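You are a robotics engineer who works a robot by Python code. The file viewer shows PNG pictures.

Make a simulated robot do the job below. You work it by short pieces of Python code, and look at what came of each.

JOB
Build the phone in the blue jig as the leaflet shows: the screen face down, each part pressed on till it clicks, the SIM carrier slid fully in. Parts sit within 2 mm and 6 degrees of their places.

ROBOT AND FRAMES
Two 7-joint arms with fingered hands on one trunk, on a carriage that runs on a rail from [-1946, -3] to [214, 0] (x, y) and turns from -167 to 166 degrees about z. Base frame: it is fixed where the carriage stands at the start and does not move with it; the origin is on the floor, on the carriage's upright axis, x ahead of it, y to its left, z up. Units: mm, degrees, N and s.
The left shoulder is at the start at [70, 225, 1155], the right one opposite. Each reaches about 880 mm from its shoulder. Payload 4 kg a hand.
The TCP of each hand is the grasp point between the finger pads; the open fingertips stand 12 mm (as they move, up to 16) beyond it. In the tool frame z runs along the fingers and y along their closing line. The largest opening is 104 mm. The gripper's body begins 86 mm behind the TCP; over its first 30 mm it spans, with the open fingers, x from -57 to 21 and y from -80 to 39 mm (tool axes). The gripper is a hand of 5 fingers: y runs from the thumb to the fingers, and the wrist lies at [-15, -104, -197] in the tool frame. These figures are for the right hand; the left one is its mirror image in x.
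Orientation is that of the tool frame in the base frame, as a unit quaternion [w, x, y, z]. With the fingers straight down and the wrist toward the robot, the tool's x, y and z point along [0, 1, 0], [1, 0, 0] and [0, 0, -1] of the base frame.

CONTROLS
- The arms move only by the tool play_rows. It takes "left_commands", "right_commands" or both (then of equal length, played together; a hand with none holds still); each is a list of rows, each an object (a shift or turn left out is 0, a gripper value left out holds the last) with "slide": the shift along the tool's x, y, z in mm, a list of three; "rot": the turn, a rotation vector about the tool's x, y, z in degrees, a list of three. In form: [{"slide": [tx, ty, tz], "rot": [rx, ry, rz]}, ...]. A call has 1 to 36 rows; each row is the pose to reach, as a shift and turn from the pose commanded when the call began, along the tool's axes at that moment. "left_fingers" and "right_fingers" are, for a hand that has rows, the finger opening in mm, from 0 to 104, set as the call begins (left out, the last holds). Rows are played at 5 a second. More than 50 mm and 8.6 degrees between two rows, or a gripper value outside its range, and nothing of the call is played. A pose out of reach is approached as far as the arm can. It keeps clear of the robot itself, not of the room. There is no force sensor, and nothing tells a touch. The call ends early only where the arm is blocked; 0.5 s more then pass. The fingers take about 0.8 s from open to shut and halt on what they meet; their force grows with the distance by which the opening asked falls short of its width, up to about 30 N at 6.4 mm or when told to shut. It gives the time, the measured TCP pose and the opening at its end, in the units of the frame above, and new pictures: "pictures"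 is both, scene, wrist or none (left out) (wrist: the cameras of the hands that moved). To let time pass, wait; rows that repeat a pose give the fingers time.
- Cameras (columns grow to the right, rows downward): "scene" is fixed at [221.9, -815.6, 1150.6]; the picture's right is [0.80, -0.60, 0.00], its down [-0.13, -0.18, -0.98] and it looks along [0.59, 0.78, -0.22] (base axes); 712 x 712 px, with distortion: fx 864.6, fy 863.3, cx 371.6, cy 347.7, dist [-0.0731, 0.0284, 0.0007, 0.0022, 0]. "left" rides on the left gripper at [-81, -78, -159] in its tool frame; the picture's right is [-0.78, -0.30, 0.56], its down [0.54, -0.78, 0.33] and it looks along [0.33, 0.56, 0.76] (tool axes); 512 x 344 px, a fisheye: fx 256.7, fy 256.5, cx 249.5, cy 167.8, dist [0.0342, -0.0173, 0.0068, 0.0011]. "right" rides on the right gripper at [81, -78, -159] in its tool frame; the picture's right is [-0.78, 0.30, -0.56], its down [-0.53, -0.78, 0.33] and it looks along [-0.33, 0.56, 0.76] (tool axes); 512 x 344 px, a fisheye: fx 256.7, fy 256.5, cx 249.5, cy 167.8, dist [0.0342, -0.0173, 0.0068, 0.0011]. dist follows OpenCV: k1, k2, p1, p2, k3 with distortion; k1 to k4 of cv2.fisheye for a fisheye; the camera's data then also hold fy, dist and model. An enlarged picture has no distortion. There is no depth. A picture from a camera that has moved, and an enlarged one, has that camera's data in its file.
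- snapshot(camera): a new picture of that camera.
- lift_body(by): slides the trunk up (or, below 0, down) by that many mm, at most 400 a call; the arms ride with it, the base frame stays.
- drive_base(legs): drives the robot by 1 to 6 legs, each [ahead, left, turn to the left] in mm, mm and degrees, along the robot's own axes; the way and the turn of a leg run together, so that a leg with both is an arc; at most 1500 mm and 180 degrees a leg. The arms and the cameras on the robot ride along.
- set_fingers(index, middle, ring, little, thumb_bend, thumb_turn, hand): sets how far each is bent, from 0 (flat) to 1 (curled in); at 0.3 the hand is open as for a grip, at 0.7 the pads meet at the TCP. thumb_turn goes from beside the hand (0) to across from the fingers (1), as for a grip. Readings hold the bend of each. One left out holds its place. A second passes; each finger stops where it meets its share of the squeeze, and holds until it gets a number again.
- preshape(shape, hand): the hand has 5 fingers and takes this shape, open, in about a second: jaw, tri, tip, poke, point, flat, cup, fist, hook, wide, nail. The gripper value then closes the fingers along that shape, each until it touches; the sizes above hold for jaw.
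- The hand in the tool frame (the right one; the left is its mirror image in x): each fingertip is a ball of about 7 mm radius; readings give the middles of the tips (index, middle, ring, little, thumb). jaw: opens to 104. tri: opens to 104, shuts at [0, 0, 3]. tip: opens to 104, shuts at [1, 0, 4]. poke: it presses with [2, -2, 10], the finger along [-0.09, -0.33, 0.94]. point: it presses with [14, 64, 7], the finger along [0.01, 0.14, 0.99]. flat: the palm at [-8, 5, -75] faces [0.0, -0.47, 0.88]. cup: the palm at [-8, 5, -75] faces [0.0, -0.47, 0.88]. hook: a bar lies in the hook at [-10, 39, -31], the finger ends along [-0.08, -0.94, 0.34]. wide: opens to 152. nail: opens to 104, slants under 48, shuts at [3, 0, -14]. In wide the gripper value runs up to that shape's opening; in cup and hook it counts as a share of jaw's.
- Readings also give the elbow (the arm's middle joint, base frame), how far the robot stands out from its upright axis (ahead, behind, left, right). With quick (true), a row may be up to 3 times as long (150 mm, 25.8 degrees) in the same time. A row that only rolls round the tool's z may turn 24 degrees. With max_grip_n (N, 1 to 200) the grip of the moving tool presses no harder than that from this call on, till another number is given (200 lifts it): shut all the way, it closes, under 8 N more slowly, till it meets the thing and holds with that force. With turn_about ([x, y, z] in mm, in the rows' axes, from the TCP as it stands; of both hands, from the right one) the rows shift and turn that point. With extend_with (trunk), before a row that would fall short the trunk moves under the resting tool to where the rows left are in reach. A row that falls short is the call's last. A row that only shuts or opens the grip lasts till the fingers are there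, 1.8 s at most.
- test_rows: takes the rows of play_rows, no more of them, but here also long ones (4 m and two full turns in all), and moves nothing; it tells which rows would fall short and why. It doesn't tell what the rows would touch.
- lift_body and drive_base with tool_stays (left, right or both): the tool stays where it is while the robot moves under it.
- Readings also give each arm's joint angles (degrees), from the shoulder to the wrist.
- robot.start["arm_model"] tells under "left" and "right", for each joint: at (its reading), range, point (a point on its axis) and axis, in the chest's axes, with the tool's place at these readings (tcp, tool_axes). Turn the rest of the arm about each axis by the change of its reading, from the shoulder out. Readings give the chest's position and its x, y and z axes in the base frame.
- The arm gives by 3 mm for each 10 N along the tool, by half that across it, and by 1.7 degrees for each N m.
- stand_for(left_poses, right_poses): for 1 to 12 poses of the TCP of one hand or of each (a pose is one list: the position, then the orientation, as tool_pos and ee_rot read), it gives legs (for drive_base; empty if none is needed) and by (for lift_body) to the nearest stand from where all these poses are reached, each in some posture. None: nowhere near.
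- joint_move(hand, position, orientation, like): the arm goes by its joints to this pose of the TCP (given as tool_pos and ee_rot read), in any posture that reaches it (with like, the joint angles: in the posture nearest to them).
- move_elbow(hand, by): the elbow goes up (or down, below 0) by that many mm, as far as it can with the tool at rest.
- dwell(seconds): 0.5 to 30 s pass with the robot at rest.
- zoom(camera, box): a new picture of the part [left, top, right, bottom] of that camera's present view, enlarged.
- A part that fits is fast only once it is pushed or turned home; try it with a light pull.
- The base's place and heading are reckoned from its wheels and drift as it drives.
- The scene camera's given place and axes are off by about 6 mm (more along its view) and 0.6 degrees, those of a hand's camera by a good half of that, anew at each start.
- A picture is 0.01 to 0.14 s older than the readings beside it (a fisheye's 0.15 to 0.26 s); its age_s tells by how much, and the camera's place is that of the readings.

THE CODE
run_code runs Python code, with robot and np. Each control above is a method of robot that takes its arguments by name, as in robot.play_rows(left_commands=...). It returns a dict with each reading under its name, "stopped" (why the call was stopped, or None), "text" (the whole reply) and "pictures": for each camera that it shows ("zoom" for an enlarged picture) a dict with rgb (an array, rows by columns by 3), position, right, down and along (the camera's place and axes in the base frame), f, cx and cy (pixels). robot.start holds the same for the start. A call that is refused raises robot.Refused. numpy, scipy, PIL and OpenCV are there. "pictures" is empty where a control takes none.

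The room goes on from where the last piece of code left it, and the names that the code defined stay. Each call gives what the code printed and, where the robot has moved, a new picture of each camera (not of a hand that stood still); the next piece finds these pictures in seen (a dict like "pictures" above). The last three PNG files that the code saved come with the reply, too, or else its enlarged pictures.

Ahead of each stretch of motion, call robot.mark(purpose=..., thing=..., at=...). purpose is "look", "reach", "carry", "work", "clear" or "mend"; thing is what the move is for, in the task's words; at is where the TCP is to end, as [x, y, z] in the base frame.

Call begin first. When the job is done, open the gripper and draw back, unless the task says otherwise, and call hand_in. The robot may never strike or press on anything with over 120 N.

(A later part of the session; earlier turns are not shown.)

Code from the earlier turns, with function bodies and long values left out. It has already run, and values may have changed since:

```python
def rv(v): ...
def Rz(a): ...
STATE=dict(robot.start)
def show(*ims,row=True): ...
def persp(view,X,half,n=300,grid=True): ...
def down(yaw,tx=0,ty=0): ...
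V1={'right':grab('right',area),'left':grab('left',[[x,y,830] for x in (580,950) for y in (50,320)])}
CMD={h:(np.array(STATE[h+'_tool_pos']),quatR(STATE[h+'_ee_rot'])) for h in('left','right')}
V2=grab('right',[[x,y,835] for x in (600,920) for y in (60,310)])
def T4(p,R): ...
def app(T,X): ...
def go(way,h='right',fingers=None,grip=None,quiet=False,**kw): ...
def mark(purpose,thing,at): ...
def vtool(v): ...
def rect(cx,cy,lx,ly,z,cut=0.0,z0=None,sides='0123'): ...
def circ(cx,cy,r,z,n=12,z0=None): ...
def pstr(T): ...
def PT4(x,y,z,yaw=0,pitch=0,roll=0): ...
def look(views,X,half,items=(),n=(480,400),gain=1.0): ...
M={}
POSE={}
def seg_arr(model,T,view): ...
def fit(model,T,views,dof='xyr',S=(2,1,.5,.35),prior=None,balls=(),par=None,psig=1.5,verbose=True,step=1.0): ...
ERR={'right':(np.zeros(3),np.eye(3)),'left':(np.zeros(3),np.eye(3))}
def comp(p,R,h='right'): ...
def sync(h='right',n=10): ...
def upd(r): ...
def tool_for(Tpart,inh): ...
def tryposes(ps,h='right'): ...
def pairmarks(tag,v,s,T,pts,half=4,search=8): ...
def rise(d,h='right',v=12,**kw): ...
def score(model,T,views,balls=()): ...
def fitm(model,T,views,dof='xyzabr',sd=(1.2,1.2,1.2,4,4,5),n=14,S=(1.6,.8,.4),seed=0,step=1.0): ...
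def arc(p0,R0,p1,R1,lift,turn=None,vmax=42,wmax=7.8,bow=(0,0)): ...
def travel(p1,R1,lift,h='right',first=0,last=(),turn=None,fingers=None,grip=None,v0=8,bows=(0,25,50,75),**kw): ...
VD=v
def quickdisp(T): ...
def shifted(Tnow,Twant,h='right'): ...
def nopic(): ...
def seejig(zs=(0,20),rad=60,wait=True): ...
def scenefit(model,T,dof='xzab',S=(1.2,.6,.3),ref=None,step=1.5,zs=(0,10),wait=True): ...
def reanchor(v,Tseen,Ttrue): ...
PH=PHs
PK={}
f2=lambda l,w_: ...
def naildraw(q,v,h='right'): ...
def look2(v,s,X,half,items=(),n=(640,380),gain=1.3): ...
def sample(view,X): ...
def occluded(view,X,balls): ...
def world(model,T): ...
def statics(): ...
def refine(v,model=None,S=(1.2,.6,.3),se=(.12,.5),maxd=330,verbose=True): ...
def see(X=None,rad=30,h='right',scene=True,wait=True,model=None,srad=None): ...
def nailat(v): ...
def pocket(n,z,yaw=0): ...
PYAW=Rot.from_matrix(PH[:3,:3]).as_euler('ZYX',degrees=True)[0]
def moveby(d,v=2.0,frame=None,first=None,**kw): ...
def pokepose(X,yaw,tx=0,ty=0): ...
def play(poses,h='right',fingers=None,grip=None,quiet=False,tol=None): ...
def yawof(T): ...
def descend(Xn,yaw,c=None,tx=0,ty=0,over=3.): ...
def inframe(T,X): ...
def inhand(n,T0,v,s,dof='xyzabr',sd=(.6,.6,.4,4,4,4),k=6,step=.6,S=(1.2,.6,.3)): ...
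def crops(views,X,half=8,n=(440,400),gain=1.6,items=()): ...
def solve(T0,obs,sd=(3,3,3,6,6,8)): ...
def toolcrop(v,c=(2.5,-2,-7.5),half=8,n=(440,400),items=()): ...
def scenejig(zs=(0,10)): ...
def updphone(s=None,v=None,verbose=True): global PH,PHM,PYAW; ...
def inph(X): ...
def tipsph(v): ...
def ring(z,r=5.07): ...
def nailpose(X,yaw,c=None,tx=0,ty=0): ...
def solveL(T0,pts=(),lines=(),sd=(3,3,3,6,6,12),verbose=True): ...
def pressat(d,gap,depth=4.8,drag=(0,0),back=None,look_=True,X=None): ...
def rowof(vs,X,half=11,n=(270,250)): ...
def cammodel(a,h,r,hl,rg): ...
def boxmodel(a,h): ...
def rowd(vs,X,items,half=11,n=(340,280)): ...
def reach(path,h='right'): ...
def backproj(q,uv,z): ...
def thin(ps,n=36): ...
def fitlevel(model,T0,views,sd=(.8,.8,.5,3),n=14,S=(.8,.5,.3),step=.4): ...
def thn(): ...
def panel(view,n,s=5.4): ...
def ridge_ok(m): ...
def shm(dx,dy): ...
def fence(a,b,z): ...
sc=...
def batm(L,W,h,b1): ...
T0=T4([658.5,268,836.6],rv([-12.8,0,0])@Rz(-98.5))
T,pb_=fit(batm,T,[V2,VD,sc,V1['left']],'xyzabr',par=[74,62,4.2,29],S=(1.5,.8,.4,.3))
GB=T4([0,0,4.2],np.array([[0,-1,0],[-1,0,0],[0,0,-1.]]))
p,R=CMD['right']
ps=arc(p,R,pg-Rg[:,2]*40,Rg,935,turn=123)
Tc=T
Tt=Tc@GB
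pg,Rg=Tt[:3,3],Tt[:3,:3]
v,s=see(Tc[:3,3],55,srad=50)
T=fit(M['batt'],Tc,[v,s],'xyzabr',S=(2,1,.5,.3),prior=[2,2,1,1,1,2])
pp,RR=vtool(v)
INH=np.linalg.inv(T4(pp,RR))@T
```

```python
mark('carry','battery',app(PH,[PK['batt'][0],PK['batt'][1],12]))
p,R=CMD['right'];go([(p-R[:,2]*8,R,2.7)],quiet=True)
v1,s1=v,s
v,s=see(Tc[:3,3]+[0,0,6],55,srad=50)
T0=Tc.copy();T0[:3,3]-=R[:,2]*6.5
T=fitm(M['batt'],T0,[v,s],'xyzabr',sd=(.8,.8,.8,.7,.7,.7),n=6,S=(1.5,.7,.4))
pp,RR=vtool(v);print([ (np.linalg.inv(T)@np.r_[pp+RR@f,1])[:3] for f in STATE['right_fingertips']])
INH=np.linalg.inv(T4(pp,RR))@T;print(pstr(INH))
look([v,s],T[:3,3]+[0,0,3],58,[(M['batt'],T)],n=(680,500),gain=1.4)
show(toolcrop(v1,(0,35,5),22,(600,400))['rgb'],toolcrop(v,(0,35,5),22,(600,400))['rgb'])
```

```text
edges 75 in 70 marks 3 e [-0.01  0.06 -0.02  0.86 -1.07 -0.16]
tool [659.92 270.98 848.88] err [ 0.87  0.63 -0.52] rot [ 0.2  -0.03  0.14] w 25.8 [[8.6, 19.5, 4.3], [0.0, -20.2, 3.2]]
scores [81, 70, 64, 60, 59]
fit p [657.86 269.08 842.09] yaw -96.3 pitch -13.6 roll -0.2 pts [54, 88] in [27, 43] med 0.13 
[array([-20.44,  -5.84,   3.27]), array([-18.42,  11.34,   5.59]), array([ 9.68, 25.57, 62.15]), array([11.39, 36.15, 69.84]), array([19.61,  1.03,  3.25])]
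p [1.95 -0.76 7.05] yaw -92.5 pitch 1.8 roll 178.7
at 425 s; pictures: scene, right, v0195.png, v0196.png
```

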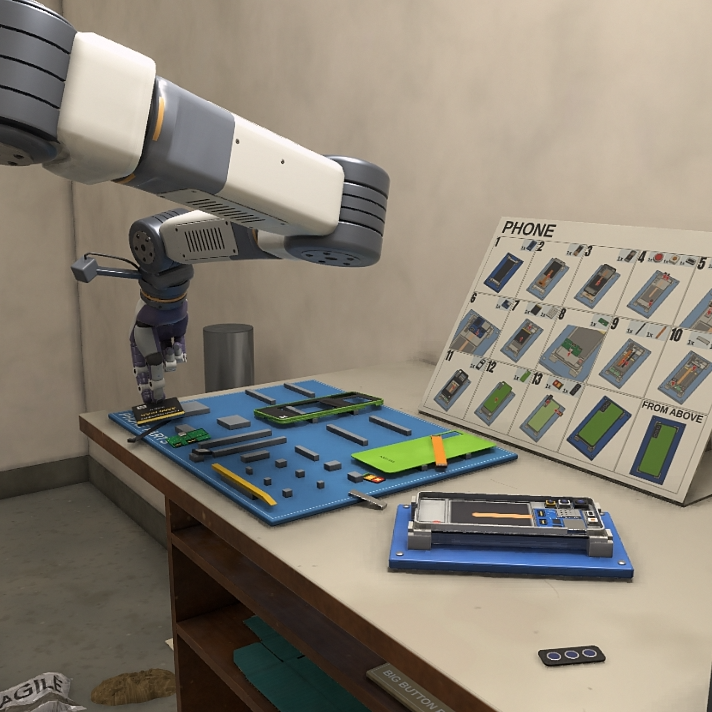

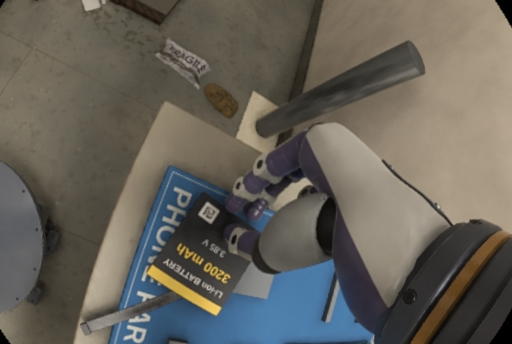

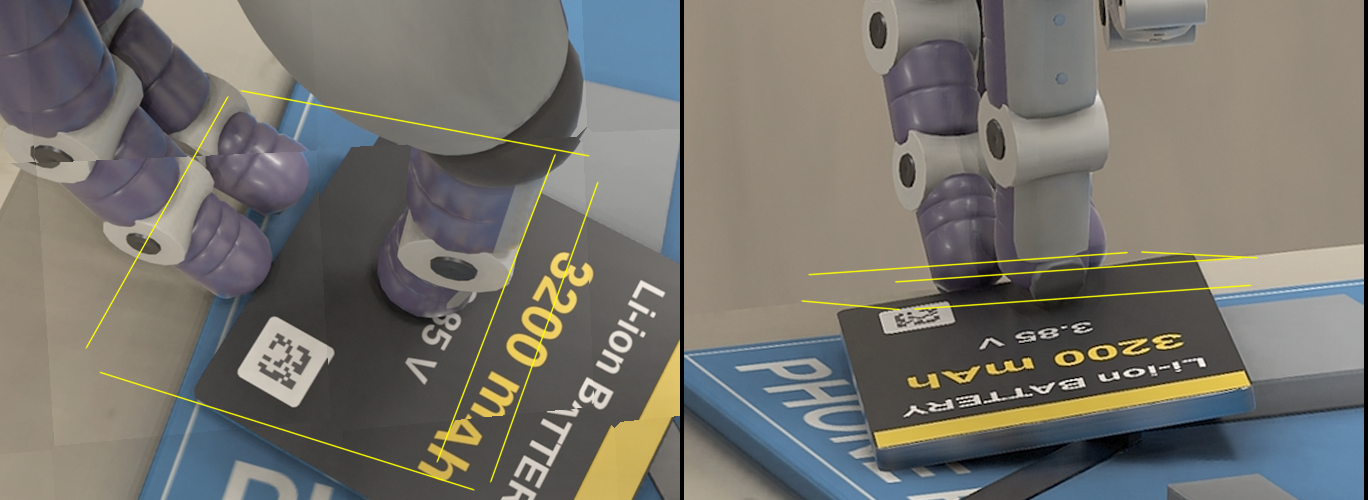

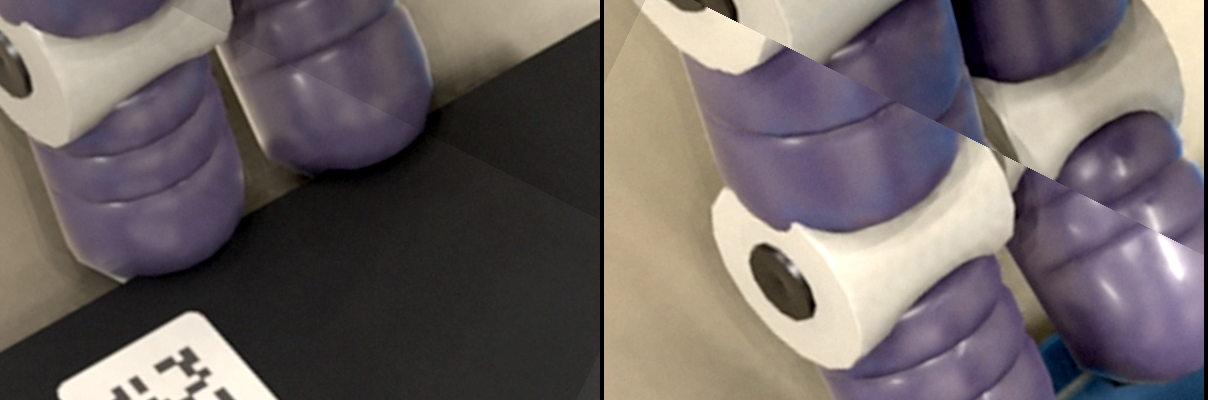

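```python
v,s=see([650,245,835],60,srad=60,wait=False)
look([v,s],np.array([650,240,835.]),65,[],n=(680,600),gain=1.4)
print(STATE['right_fingertips'],STATE['t'])
```

```text
edges 76 in 74 marks 3 e [-0.    0.01 -0.03  0.81 -1.08 -0.21]
tool [659.88 270.96 848.83] err [ 0.83  0.61 -0.57] rot [ 0.21 -0.08  0.12] w 25.8 [[8.6, 19.5, 4.3], [0.0, -20.2, 3.2]]
[[8.6, 19.5, 4.3], [-8.7, 18.3, 2.3], [-25.3, -7.3, -54.8], [-36.1, -8.3, -62.3], [0.0, -20.2, 3.2]] 423.8
at 425 s; pictures: v0197.png
```

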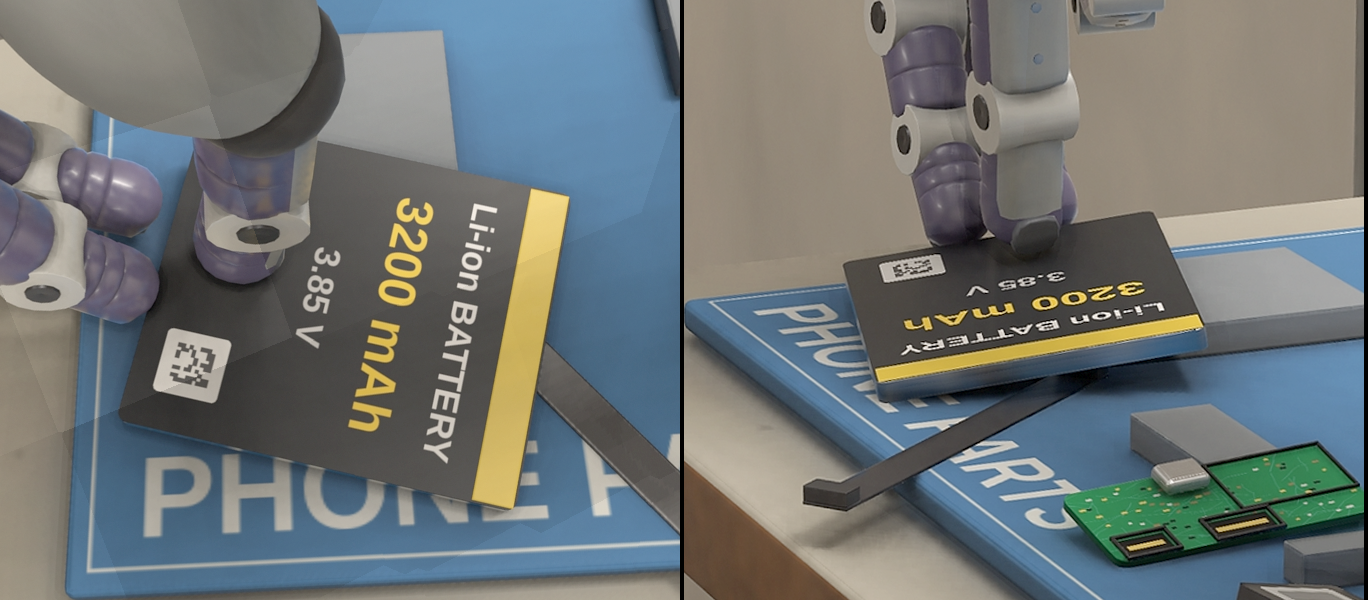

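```python
p,R=CMD['right'];mark('mend','battery',p+[-6,-28,16])
R2=down(80)
go([(p+[0,0,7],R,3.5),(np.array([654,242,866.]),R2,10)],fingers=86,quiet=True)
v,s=see([652,236,835],60,srad=60)
T0=T4([652,236,838],Rz(-102)@rv([0,6,0])@rv([8,0,0]))
look([v,s],np.array([650,236,835.]),65,[(M['batt'],T0)],n=(680,600),gain=1.4)
```

```text
edges 109 in 88 marks 3 e [-0.02 -0.06  0.04  1.47  0.45  0.46]
tool [655.36 241.48 865.45] err [ 1.36 -0.52 -0.55] rot [ 0.08 -0.   -0.17] w 87.3 [[8.6, 49.4, 3.5], [0.2, -50.6, 2.0]]
at 427 s; pictures: scene, right, v0198.png
```

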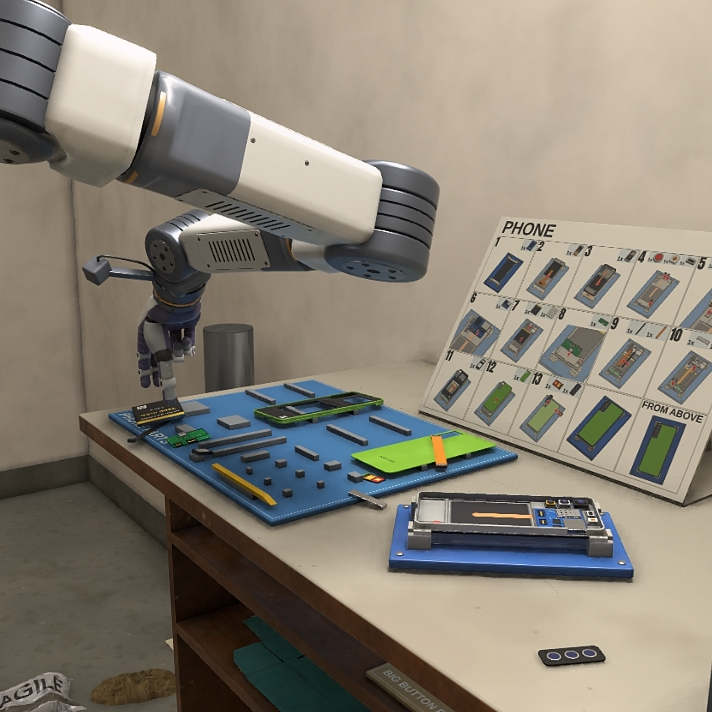

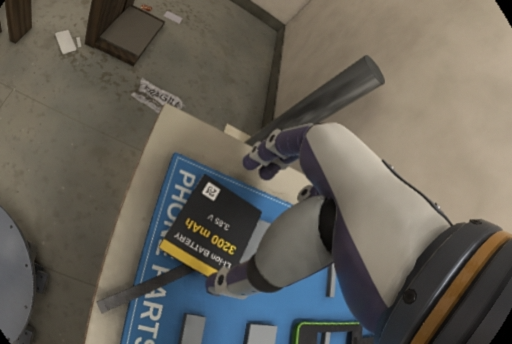

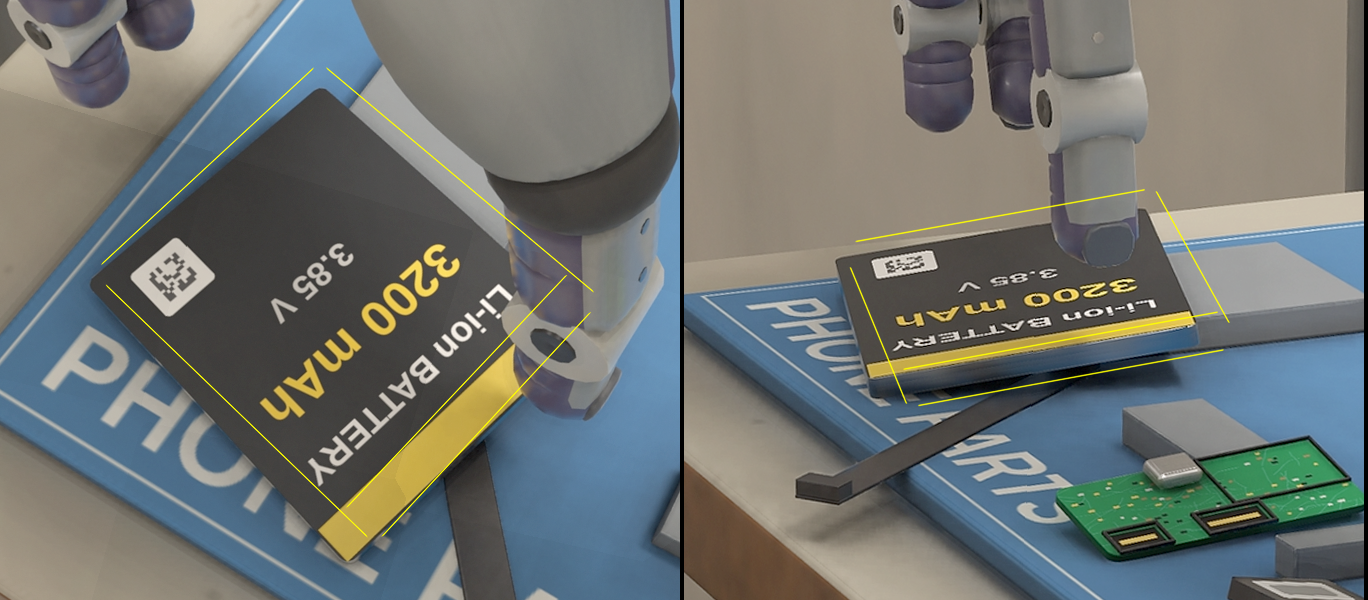

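```python
Q=[persp(w_,np.array([650,236,835.]),65,(680,600)) for w_ in(v,s)]
L_,W_=36.83,31
T=solveL(T0,[(Q[0],(-L_,-W_,0),(89,283)),(Q[0],(-L_,W_,0),(321,86)),(Q[0],(L_,-W_,0),(349,560)),(Q[1],(-L_,-W_,0),(834-684,259)),(Q[1],(-L_,W_,0),(1146-684,208)),(Q[1],(L_,-W_,0),(869-684,377)),(Q[1],(L_,W_,0),(1197-684,324))],sd=(10,10,10,20,20,20))
T=fit(M['batt'],T,[v,s],'xyzabr',S=(1,.5,.3));POSE['batt']=T
look([v,s],np.array([650,236,835.]),65,[(M['batt'],T)],n=(680,600),gain=1.4)
for c_ in([37,31],[37,-31],[-37,31],[-37,-31],[37,0],[-37,0],[0,31],[0,-31]): print(c_,app(T,c_+[0]))
```

```text
solved p [647.66 235.97 837.10] yaw -105.5 pitch 2.0 roll 7.8 res [-0.37  0.04  0.02 -0.12 -0.29  0.47  0.25 -0.02 -0.    0.14  0.14 -0.    0.42 -0.13]
fit p [647.56 236.06 837.25] yaw -105.5 pitch 2.3 roll 7.9 pts [259, 293] in [211, 157] med 0.07 
[37, 31] [667.19 192.05 840.04]
[37, -31] [608.11 208.83 831.55]
[-37, 31] [687.   263.29 842.95]
[-37, -31] [627.92 280.07 834.46]
[37, 0] [637.65 200.44 835.79]
[-37, 0] [657.46 271.68 838.7 ]
[0, 31] [677.1  227.67 841.49]
[0, -31] [618.02 244.45 833.  ]
at 427 s; pictures: v0199.png
```

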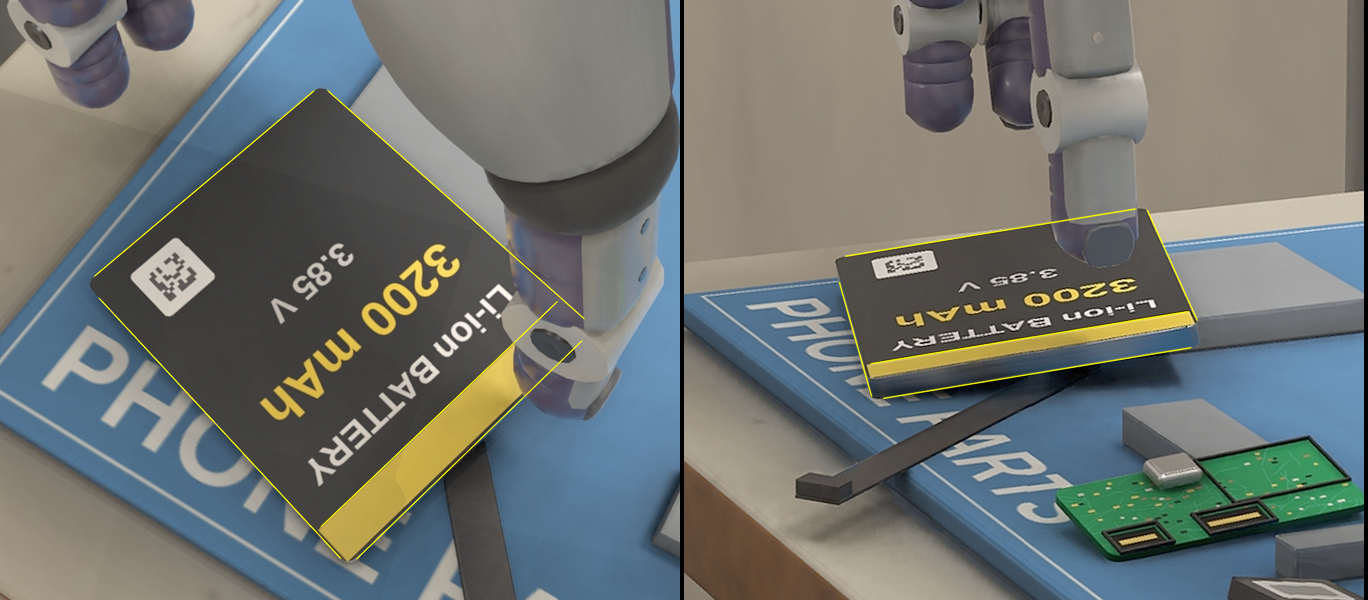

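```python
Tc=T
GB=T4([0,11,1.9],np.array([[0,-1,0],[-1,0,0],[0,0,-1.]]));Tt=Tc@GB;pg,Rg=Tt[:3,3],Tt[:3,:3]
mark('mend','battery',pg)
go([comp(pg-Rg[:,2]*14,Rg)+(8,),comp(pg-Rg[:,2]*4,Rg)+(5,),comp(pg,Rg)+(2,)],fingers=83,quiet=True)
v,s=see(Tc[:3,3],55,srad=52)
T=fit(M['batt'],Tc,[v,s],'xyzabr',S=(1,.5,.3),prior=[.6,.6,.4,.5,.5,.5])
pp,RR=vtool(v);print([ (np.linalg.inv(T)@np.r_[pp+RR@STATE['right_fingertips'][i],1])[:3] for i in(0,1,4)])
look([v,s],T[:3,3]+[0,0,3],58,[(M['batt'],T)],n=(680,500),gain=1.4)
Xt=pp+RR@STATE['right_fingertips'][4]
Q=crops([s],Xt,16,(600,500),items=[(M['batt'],T),(circ(0,0,8,0,20),T4(Xt,np.array([s['raw']['right'],s['raw']['down'],s['raw']['along']]).T))])
```

```text
edges 112 in 97 marks 4 e [ 0.01 -0.03  0.01  0.02  0.61 -0.33]
tool [656.7  234.18 840.42] err [ 0.29  0.58 -0.76] rot [-0.06  0.08  0.09] w 84.2 [[9.4, 48.8, 4.0], [0.5, -49.6, 3.1]]
fit p [647.35 236.04 837.21] yaw -105.6 pitch 2.2 roll 8.1 pts [216, 257] in [179, 239] med 0.03 
[array([-49.58,   0.14,  -2.21]), array([-49.5 ,  18.64,  -2.5 ]), array([48.76,  9.66, -1.21])]
at 429 s; pictures: scene, right, v0200.png, v0201.png
```

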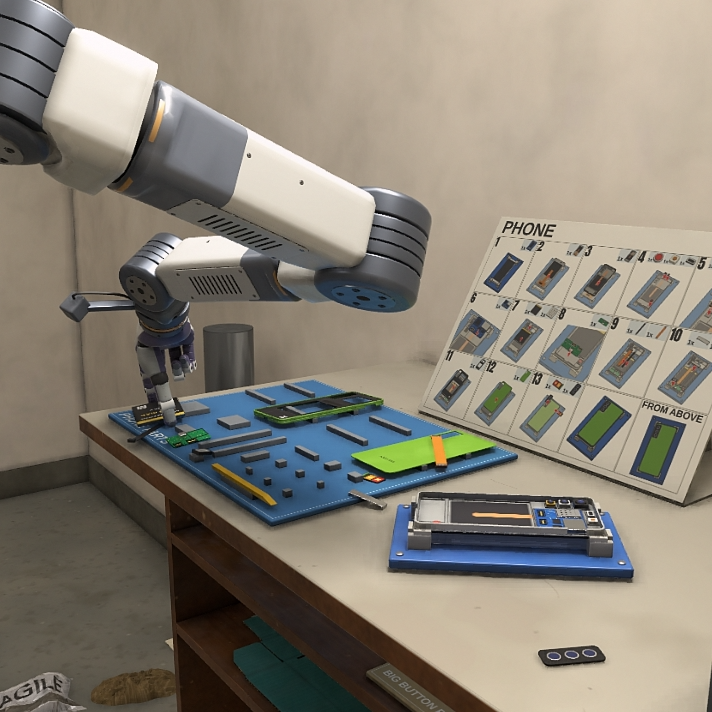

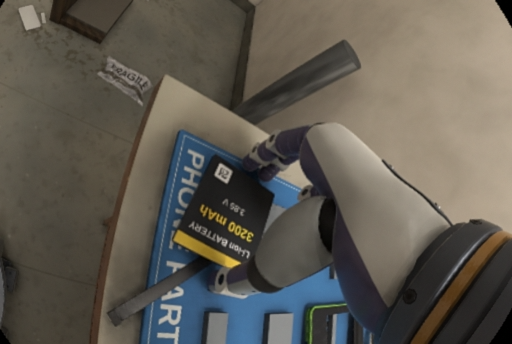

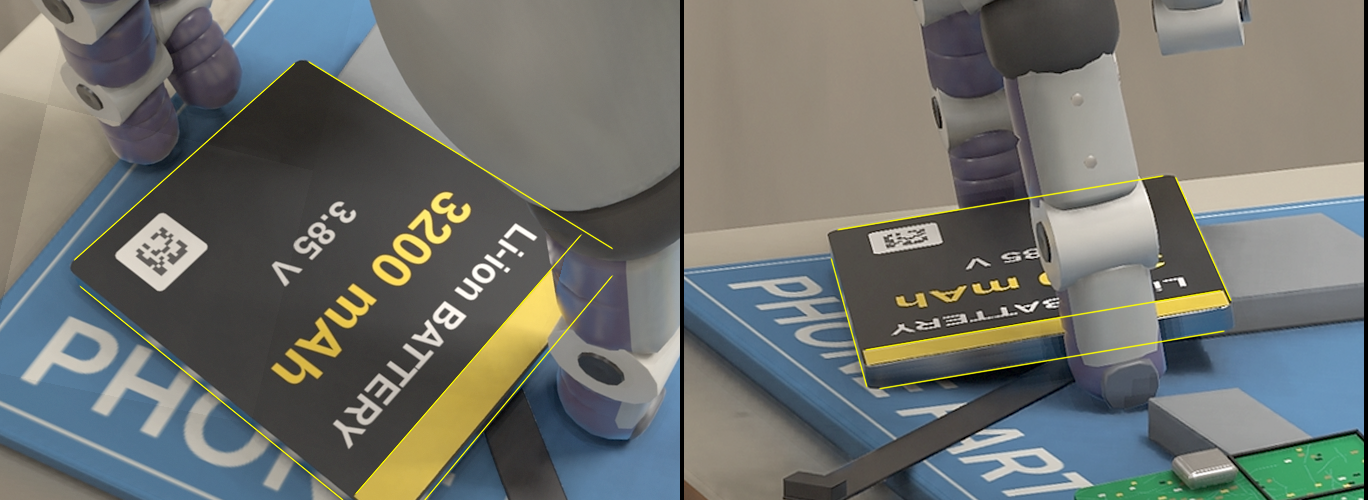

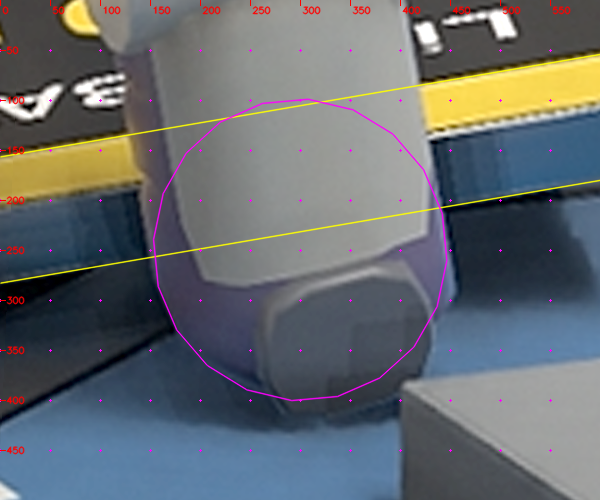

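```python
Tc=T
play([CMD['right']]*2,fingers=0,grip=5,quiet=True)
print(STATE['right_grip_width'],STATE['right_fingertips'])
mark('carry','battery',app(PH,[PK['batt'][0],PK['batt'][1],14]))
p,R=CMD['right'];go([(p+[0,0,9],R,3)],quiet=True)
v,s=see(Tc[:3,3]+[0,0,8],55,srad=52)
T0=Tc.copy();T0[2,3]+=8.5
T=fitm(M['batt'],T0,[v,s],'xyzabr',sd=(.8,.8,.8,.7,.7,.7),n=6,S=(1.5,.7,.4))
pp,RR=vtool(v);print([ (np.linalg.inv(T)@np.r_[pp+RR@STATE['right_fingertips'][i],1])[:3] for i in(0,1,4)])
INH=np.linalg.inv(T4(pp,RR))@T;print(pstr(INH))
look([v,s],T[:3,3]+[0,0,3],58,[(M['batt'],T)],n=(680,500),gain=1.4)
```

```text
68.8 [[9.3, 42.1, 3.6], [-8.9, 42.1, 3.6], [-25.1, -7.3, -59.1], [-35.8, -8.1, -64.4], [0.3, -43.5, 2.7]]
edges 124 in 92 marks 4 e [-0.04 -0.04 -0.    1.16 -0.03  0.63]
tool [656.58 233.78 849.51] err [ 0.17  0.18 -0.68] rot [-0.03  0.12  0.11] w 68.5 [[9.3, 42.1, 3.6], [0.3, -43.5, 2.7]]
scores [403, 402, 402, 274, 251]
fit p [647.18 237.26 845.95] yaw -104.5 pitch 2.0 roll 8.7 pts [190, 258] in [168, 250] med 0.03 
[array([-41.33,   1.6 ,  -1.44]), array([-41.69,  20.3 ,  -1.81]), array([44.38,  9.49, -0.62])]
p [10.38 0.75 2.20] yaw -90.8 pitch -0.0 roll -179.2
at 432 s; pictures: scene, right, v0202.png
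```

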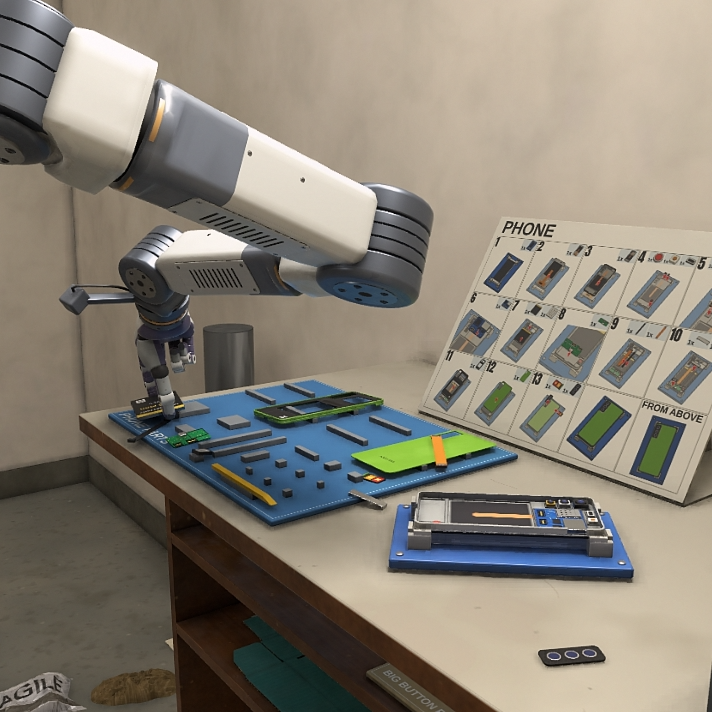

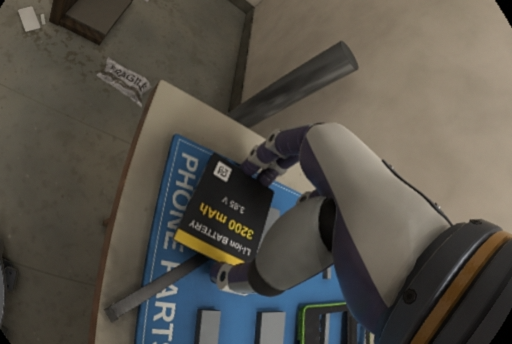

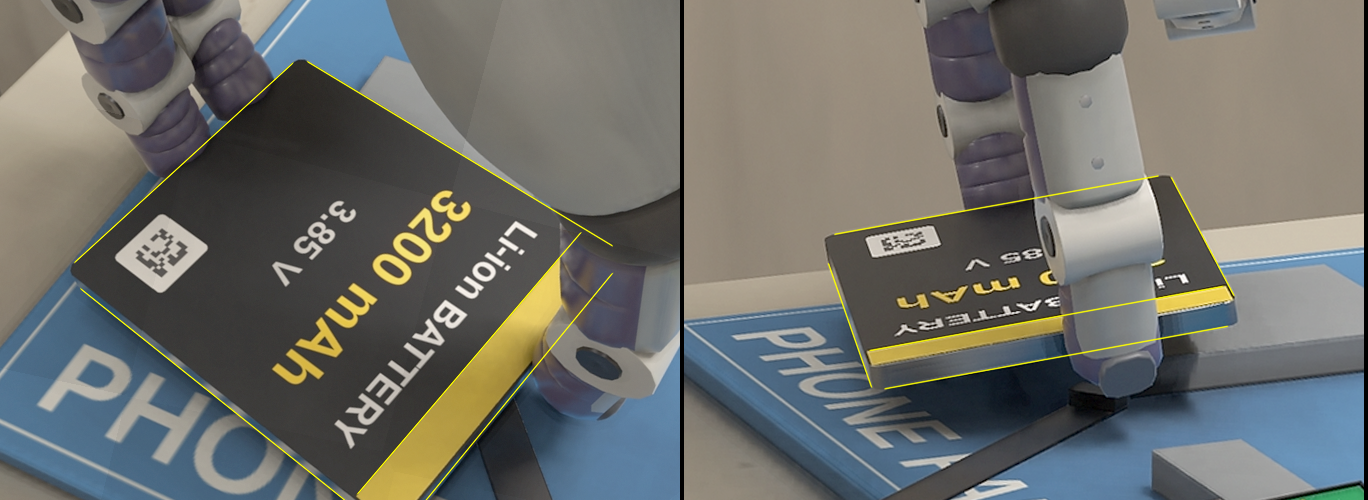

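```python
Tw=PH@PT4(PK['batt'][0],PK['batt'][1],16.5,0,-1,0);pg,Rg=tool_for(Tw,INH);print(pg,yawof(T4(pg,Rg))-90)
ERR['right']=(np.array([0.3,0.6,-1.0]),np.eye(3))
travel(*comp(pg+[0,0,9],Rg),885,first=10,v0=10,last=[comp(pg,Rg)+(4.5,)],vmax=36)
v,s=see(Tw[:3,3],52,srad=48)
Tp=T4(*vtool(v))@INH;print(pstr(np.linalg.inv(PH)@Tp))
T=fitm(M['batt'],Tp,[v,s],'xyzabr',sd=(.6,.6,.8,.7,.7,.7),n=5,S=(1.5,.7,.4));INH=np.linalg.inv(T4(*vtool(v)))@T;print(pstr(np.linalg.inv(PH)@T),pstr(INH))
look([v,s],T[:3,3]+[0,0,-6],56,[(M['batt'],T),(rect(0,0,76.3,64.5,1.2),pocket('batt',0))],n=(680,560),gain=1.4)
```

```text
[ 748.52 -287.25  866.84] -222.72716168486855
t 436.2 right at [ 747.9 -289.1  865.6] err [-0.32 -1.25 -2.24] rot err [ 0.29  0.24 -0.25] w 71.4 tips [9.3, 42.1, 3.6] [0.4, -42.1, 3.3]
edges 709 in 402 marks 8 e [-0.09  0.04 -0.04  0.8   0.69  0.67]
tool [ 749.04 -288.41  865.88] err [ 0.82 -0.56 -1.96] rot [ 0.22  0.08 -0.18] w 71.4 [[9.3, 42.1, 3.6], [0.4, -42.1, 3.3]]
p [-13.19 -0.42 15.52] yaw -0.2 pitch -0.8 roll 0.1
scores [394, 393, 393, 393, 393]
fit p [741.52 -295.55 863.15] yaw -42.1 pitch -0.5 roll 0.6 pts [182, 276] in [155, 229] med 0.02 
p [-13.12 -0.36 14.88] yaw -0.1 pitch -0.5 roll 0.6 p [10.31 0.68 2.84] yaw -90.8 pitch -0.4 roll -178.7
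at 437 s; pictures: scene, right, v0203.png
```

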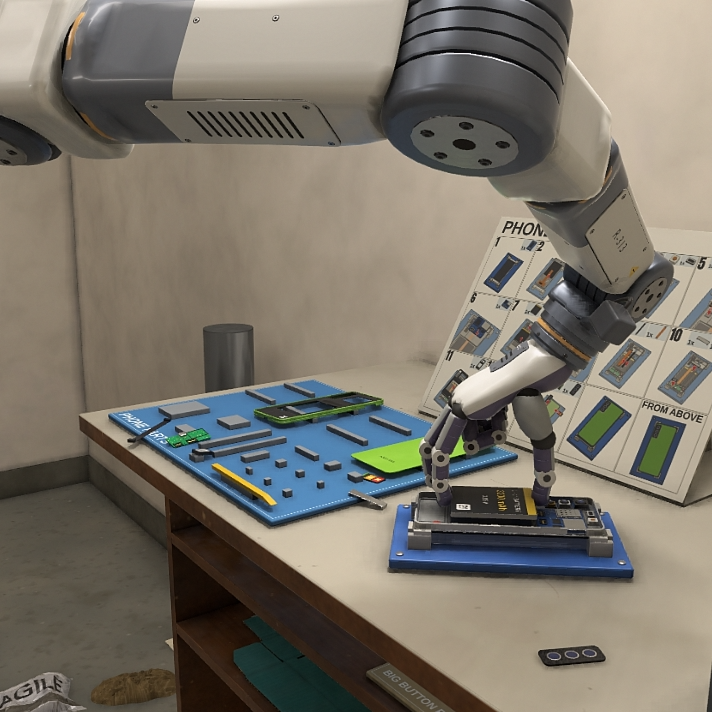

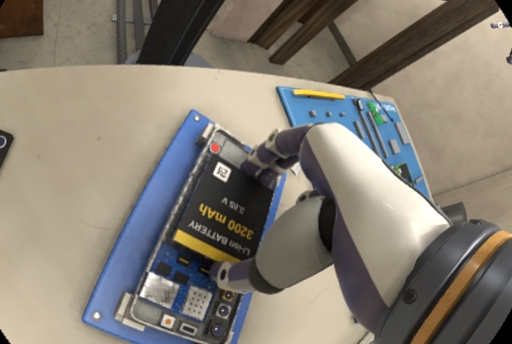

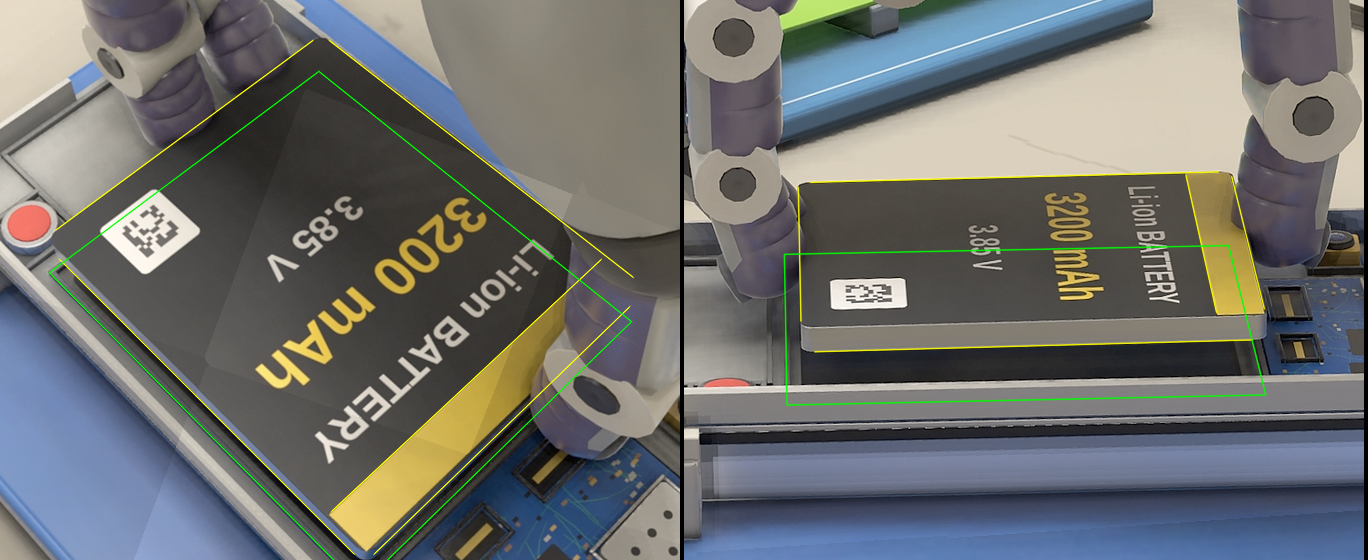

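```python
Tw=PH@PT4(PK['batt'][0],PK['batt'][1],10.3,0,-0.9,0);pg,Rg=shifted(T,Tw)
go([(pg+[0,0,2.3],Rg,2.4),(pg,Rg,1.2)],quiet=True)
v,s=see(Tw[:3,3],52,srad=48)
Tp=T4(*vtool(v))@INH
T=fit(M['batt'],Tp,[v,s],'xyzabr',S=(1,.6,.3));print(pstr(np.linalg.inv(PH)@Tp),pstr(np.linalg.inv(PH)@T))
bay=(rect(0,0,76.3,64.5,1.2),pocket('batt',0))
look([v,s],T[:3,3]+[0,0,-4],54,[(M['batt'],T),bay],n=(680,540),gain=1.4)
```

```text
edges 671 in 444 marks 8 e [ 0.04 -0.02 -0.02  0.5   0.14 -0.4 ]
tool [ 748.27 -286.75  862.05] err [ 0.67 -0.11 -1.1 ] rot [-0.13 -0.12  0.08] w 70.5 [[9.3, 42.1, 3.6], [0.4, -42.1, 3.3]]
fit p [740.63 -294.17 859.41] yaw -42.1 pitch -1.4 roll -0.1 pts [186, 274] in [159, 257] med 0.03 
p [-14.68 0.32 11.17] yaw 0.3 pitch -1.3 roll -0.1 p [-14.70 0.07 11.14] yaw -0.1 pitch -1.4 roll -0.1
at 438 s; pictures: scene, right, v0204.png
```

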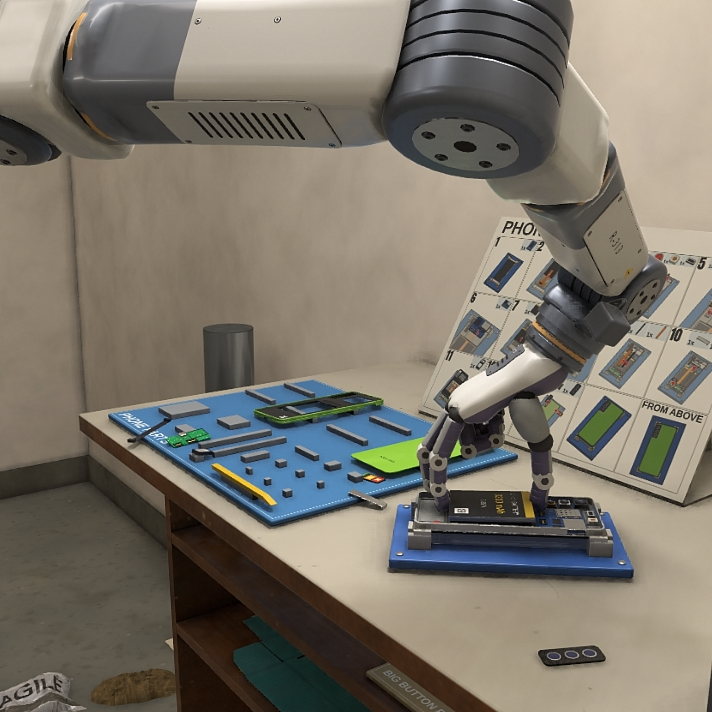

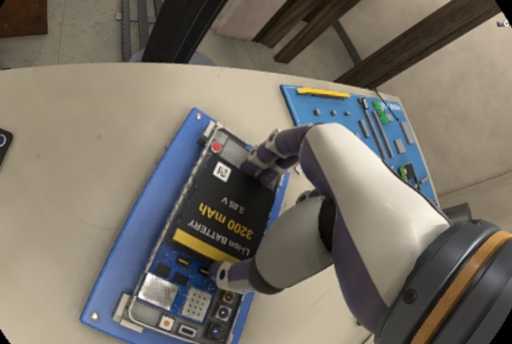

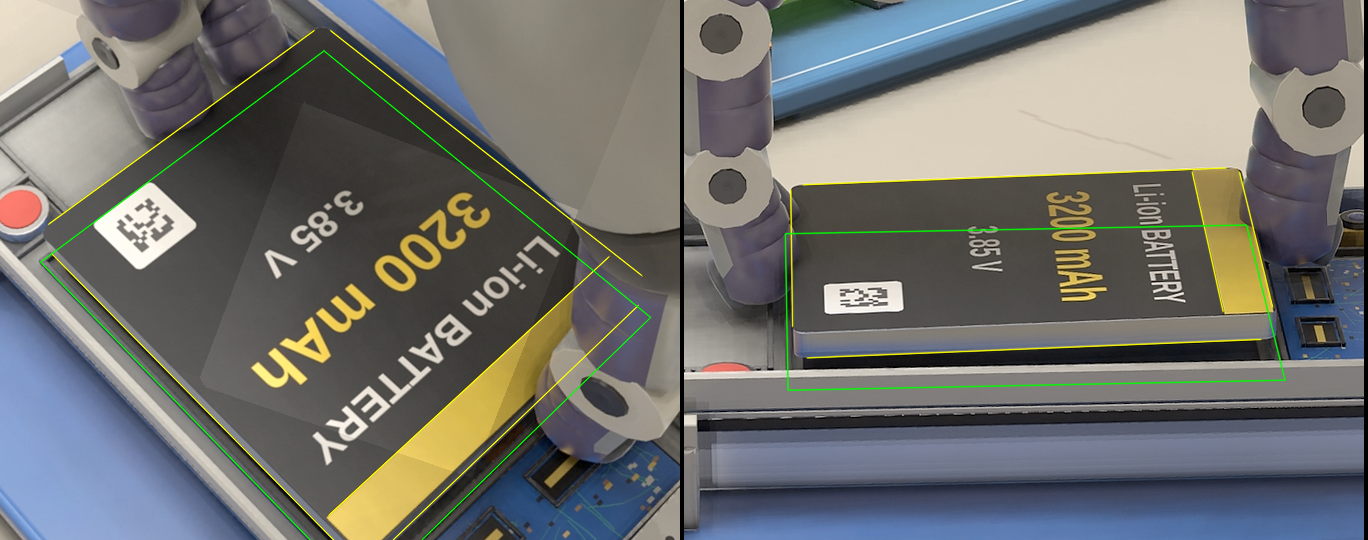

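```python
moveby([0.4,0,-0.6],v=1)
play([CMD['right']]*2,fingers=78,quiet=True)
Xl=app(PH,[PK['batt'][0],PK['batt'][1],5.6]);p,R=CMD['right'];R2=down(PYAW+180)
pt=Xl+[0,0,12.1+6]-ERR['right'][0]
mark('work','battery',pt-[0,0,8])
go([(p+[0,0,9],R,4.5)],quiet=True)
go([(pt,R2,6)],fingers=26,quiet=True)
v,s=see(Xl,52,srad=48)
T=fitm(M['batt'],pocket('batt',5.6),[v,s],'xyzr',sd=(.8,.8,.4,0,0,1),n=6,S=(1.2,.6,.3));print(pstr(np.linalg.inv(PH)@T))
T=fit(M['batt'],T,[v,s],'xyzabr',S=(.5,.3));print(pstr(np.linalg.inv(PH)@T))
pp,RR=vtool(v);print([inph(pp+RR@STATE['right_fingertips'][i]) for i in(0,1,4)])
look([v,s],T[:3,3]+[0,0,-2],54,[(M['batt'],T),bay],n=(680,540),gain=1.4)
```

```text
edges 743 in 473 marks 5 e [-0.06 -0.08 -0.03 -0.09  0.96 -0.79]
tool [ 741.29 -293.69  872.2 ] err [ 1.02  0.62 -0.87] rot [-0.06  0.01 -0.06] w 27.5 [[7.1, 18.6, 2.6], [0.3, -19.8, 1.9]]
scores [322, 321, 310, 308, 221]
fit p [740.42 -294.51 853.76] yaw -42.1 pitch 0.0 roll 0.0 pts [184, 207] in [152, 178] med 0.04 
p [-14.63 -0.33 5.49] yaw -0.1 pitch 0.0 roll 0.0
fit p [740.42 -294.50 853.75] yaw -42.0 pitch 0.2 roll -0.0 pts [181, 203] in [158, 196] med 0.04 
p [-14.64 -0.32 5.48] yaw -0.1 pitch 0.2 roll -0.0
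[array([-33.14,  -6.22,  21.33]), array([-33.52,  10.68,  20.61]), array([ 5.26,  0.54, 22.04])]
at 442 s; pictures: scene, right, v0205.png
```

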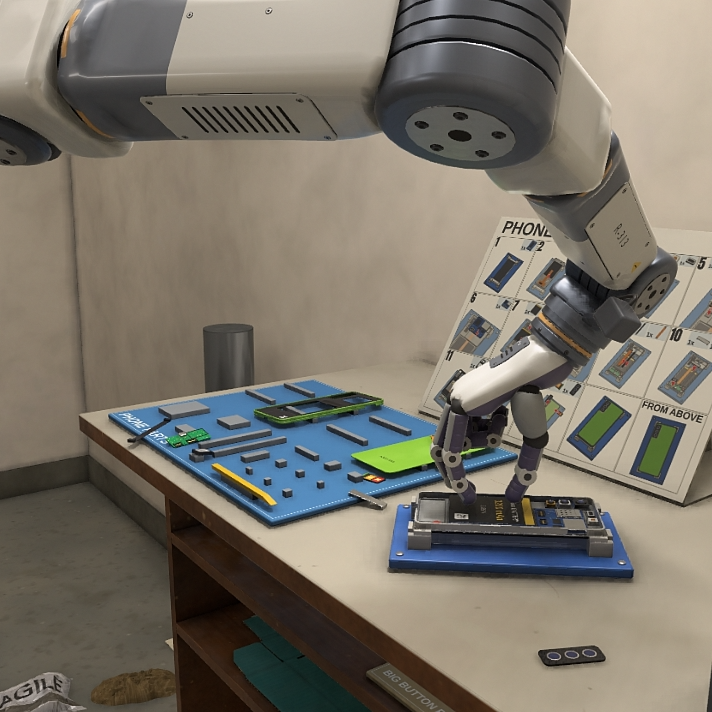

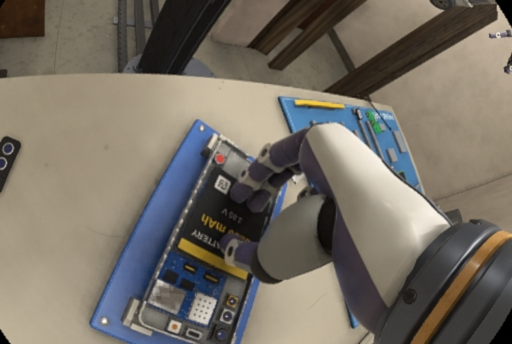

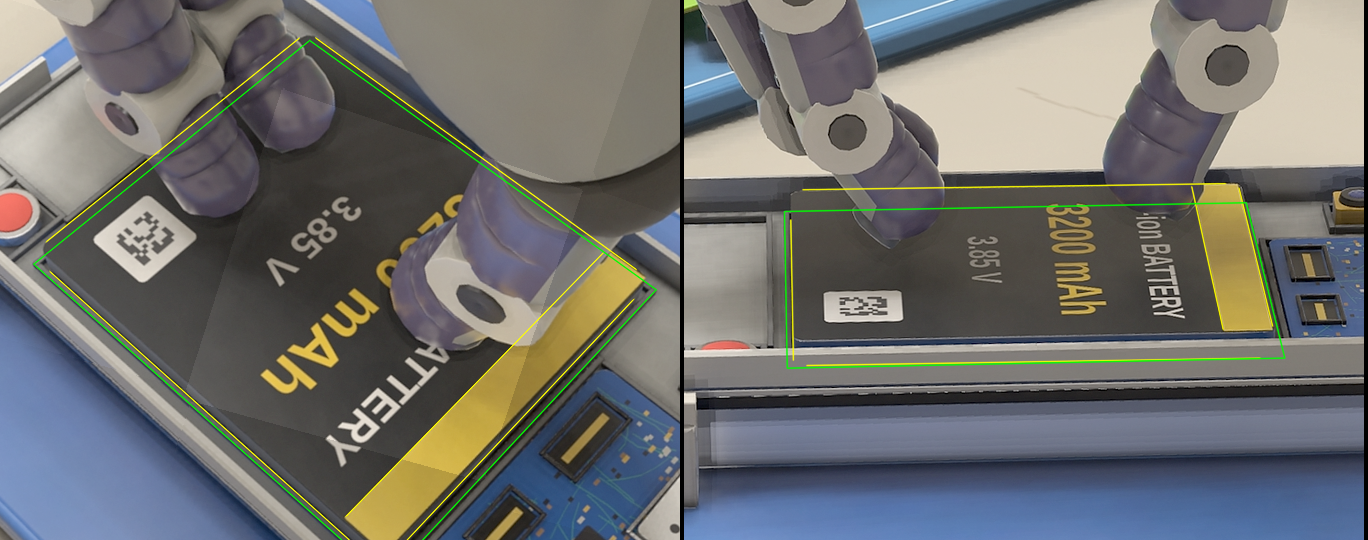

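```python
T1=T.copy()
vp,sp=pressat([0,-1],8.0,9.0,(0.3,0.4),back=14,X=T1[:3,3])
sj=updphone()
v,s=see(T1[:3,3],52,srad=48)
T=fitm(M['batt'],pocket('batt',5.0),[v,s],'xyzr',sd=(.4,.4,.6,0,0,.5),n=6,S=(1.0,.6,.3));print(pstr(np.linalg.inv(PH)@T))
T=fit(M['batt'],T,[v,s],'xyzabr',S=(.5,.3));print(pstr(np.linalg.inv(PH)@T))
look([v,s],T[:3,3]+[0,0,-2],54,[(M['batt'],T)],n=(680,540),gain=1.4)
```

```text
edges 628 in 369 marks 6 e [-0.05 -0.03 -0.09 -0.02 -0.26 -0.13]
tool [ 739.48 -293.48  864.02] err [-0.61  1.47  7.95] rot [-0.13 -0.09 -0.23] w 26.0 [[9.5, 18.7, 3.3], [-0.8, -19.9, 2.0]]
phone moved p [0.03 -0.02 0.00] yaw 0.1 pitch 0.0 roll 0.0 | from first p [-0.06 0.50 0.00] yaw 0.0 pitch 0.0 roll 0.0
edges 726 in 500 marks 4 e [-0.02 -0.04 -0.    0.24  1.67 -0.07]
tool [ 739.79 -294.07  878.95] err [ 0.19  0.98 -0.12] rot [-0.03 -0.05 -0.05] w 28.2 [[9.5, 20.0, 3.7], [0.5, -20.5, 3.4]]
scores [390, 390, 390, 390, 390]
fit p [740.52 -294.36 852.57] yaw -42.1 pitch 0.0 roll 0.0 pts [249, 229] in [196, 224] med 0.06 
p [-14.69 -0.11 4.30] yaw -0.2 pitch 0.0 roll 0.0
fit p [740.50 -294.36 852.50] yaw -42.1 pitch 0.1 roll 0.2 pts [249, 229] in [196, 193] med 0.04 
p [-14.70 -0.12 4.23] yaw -0.2 pitch 0.1 roll 0.2
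at 448 s; pictures: scene, right, v0206.png
```

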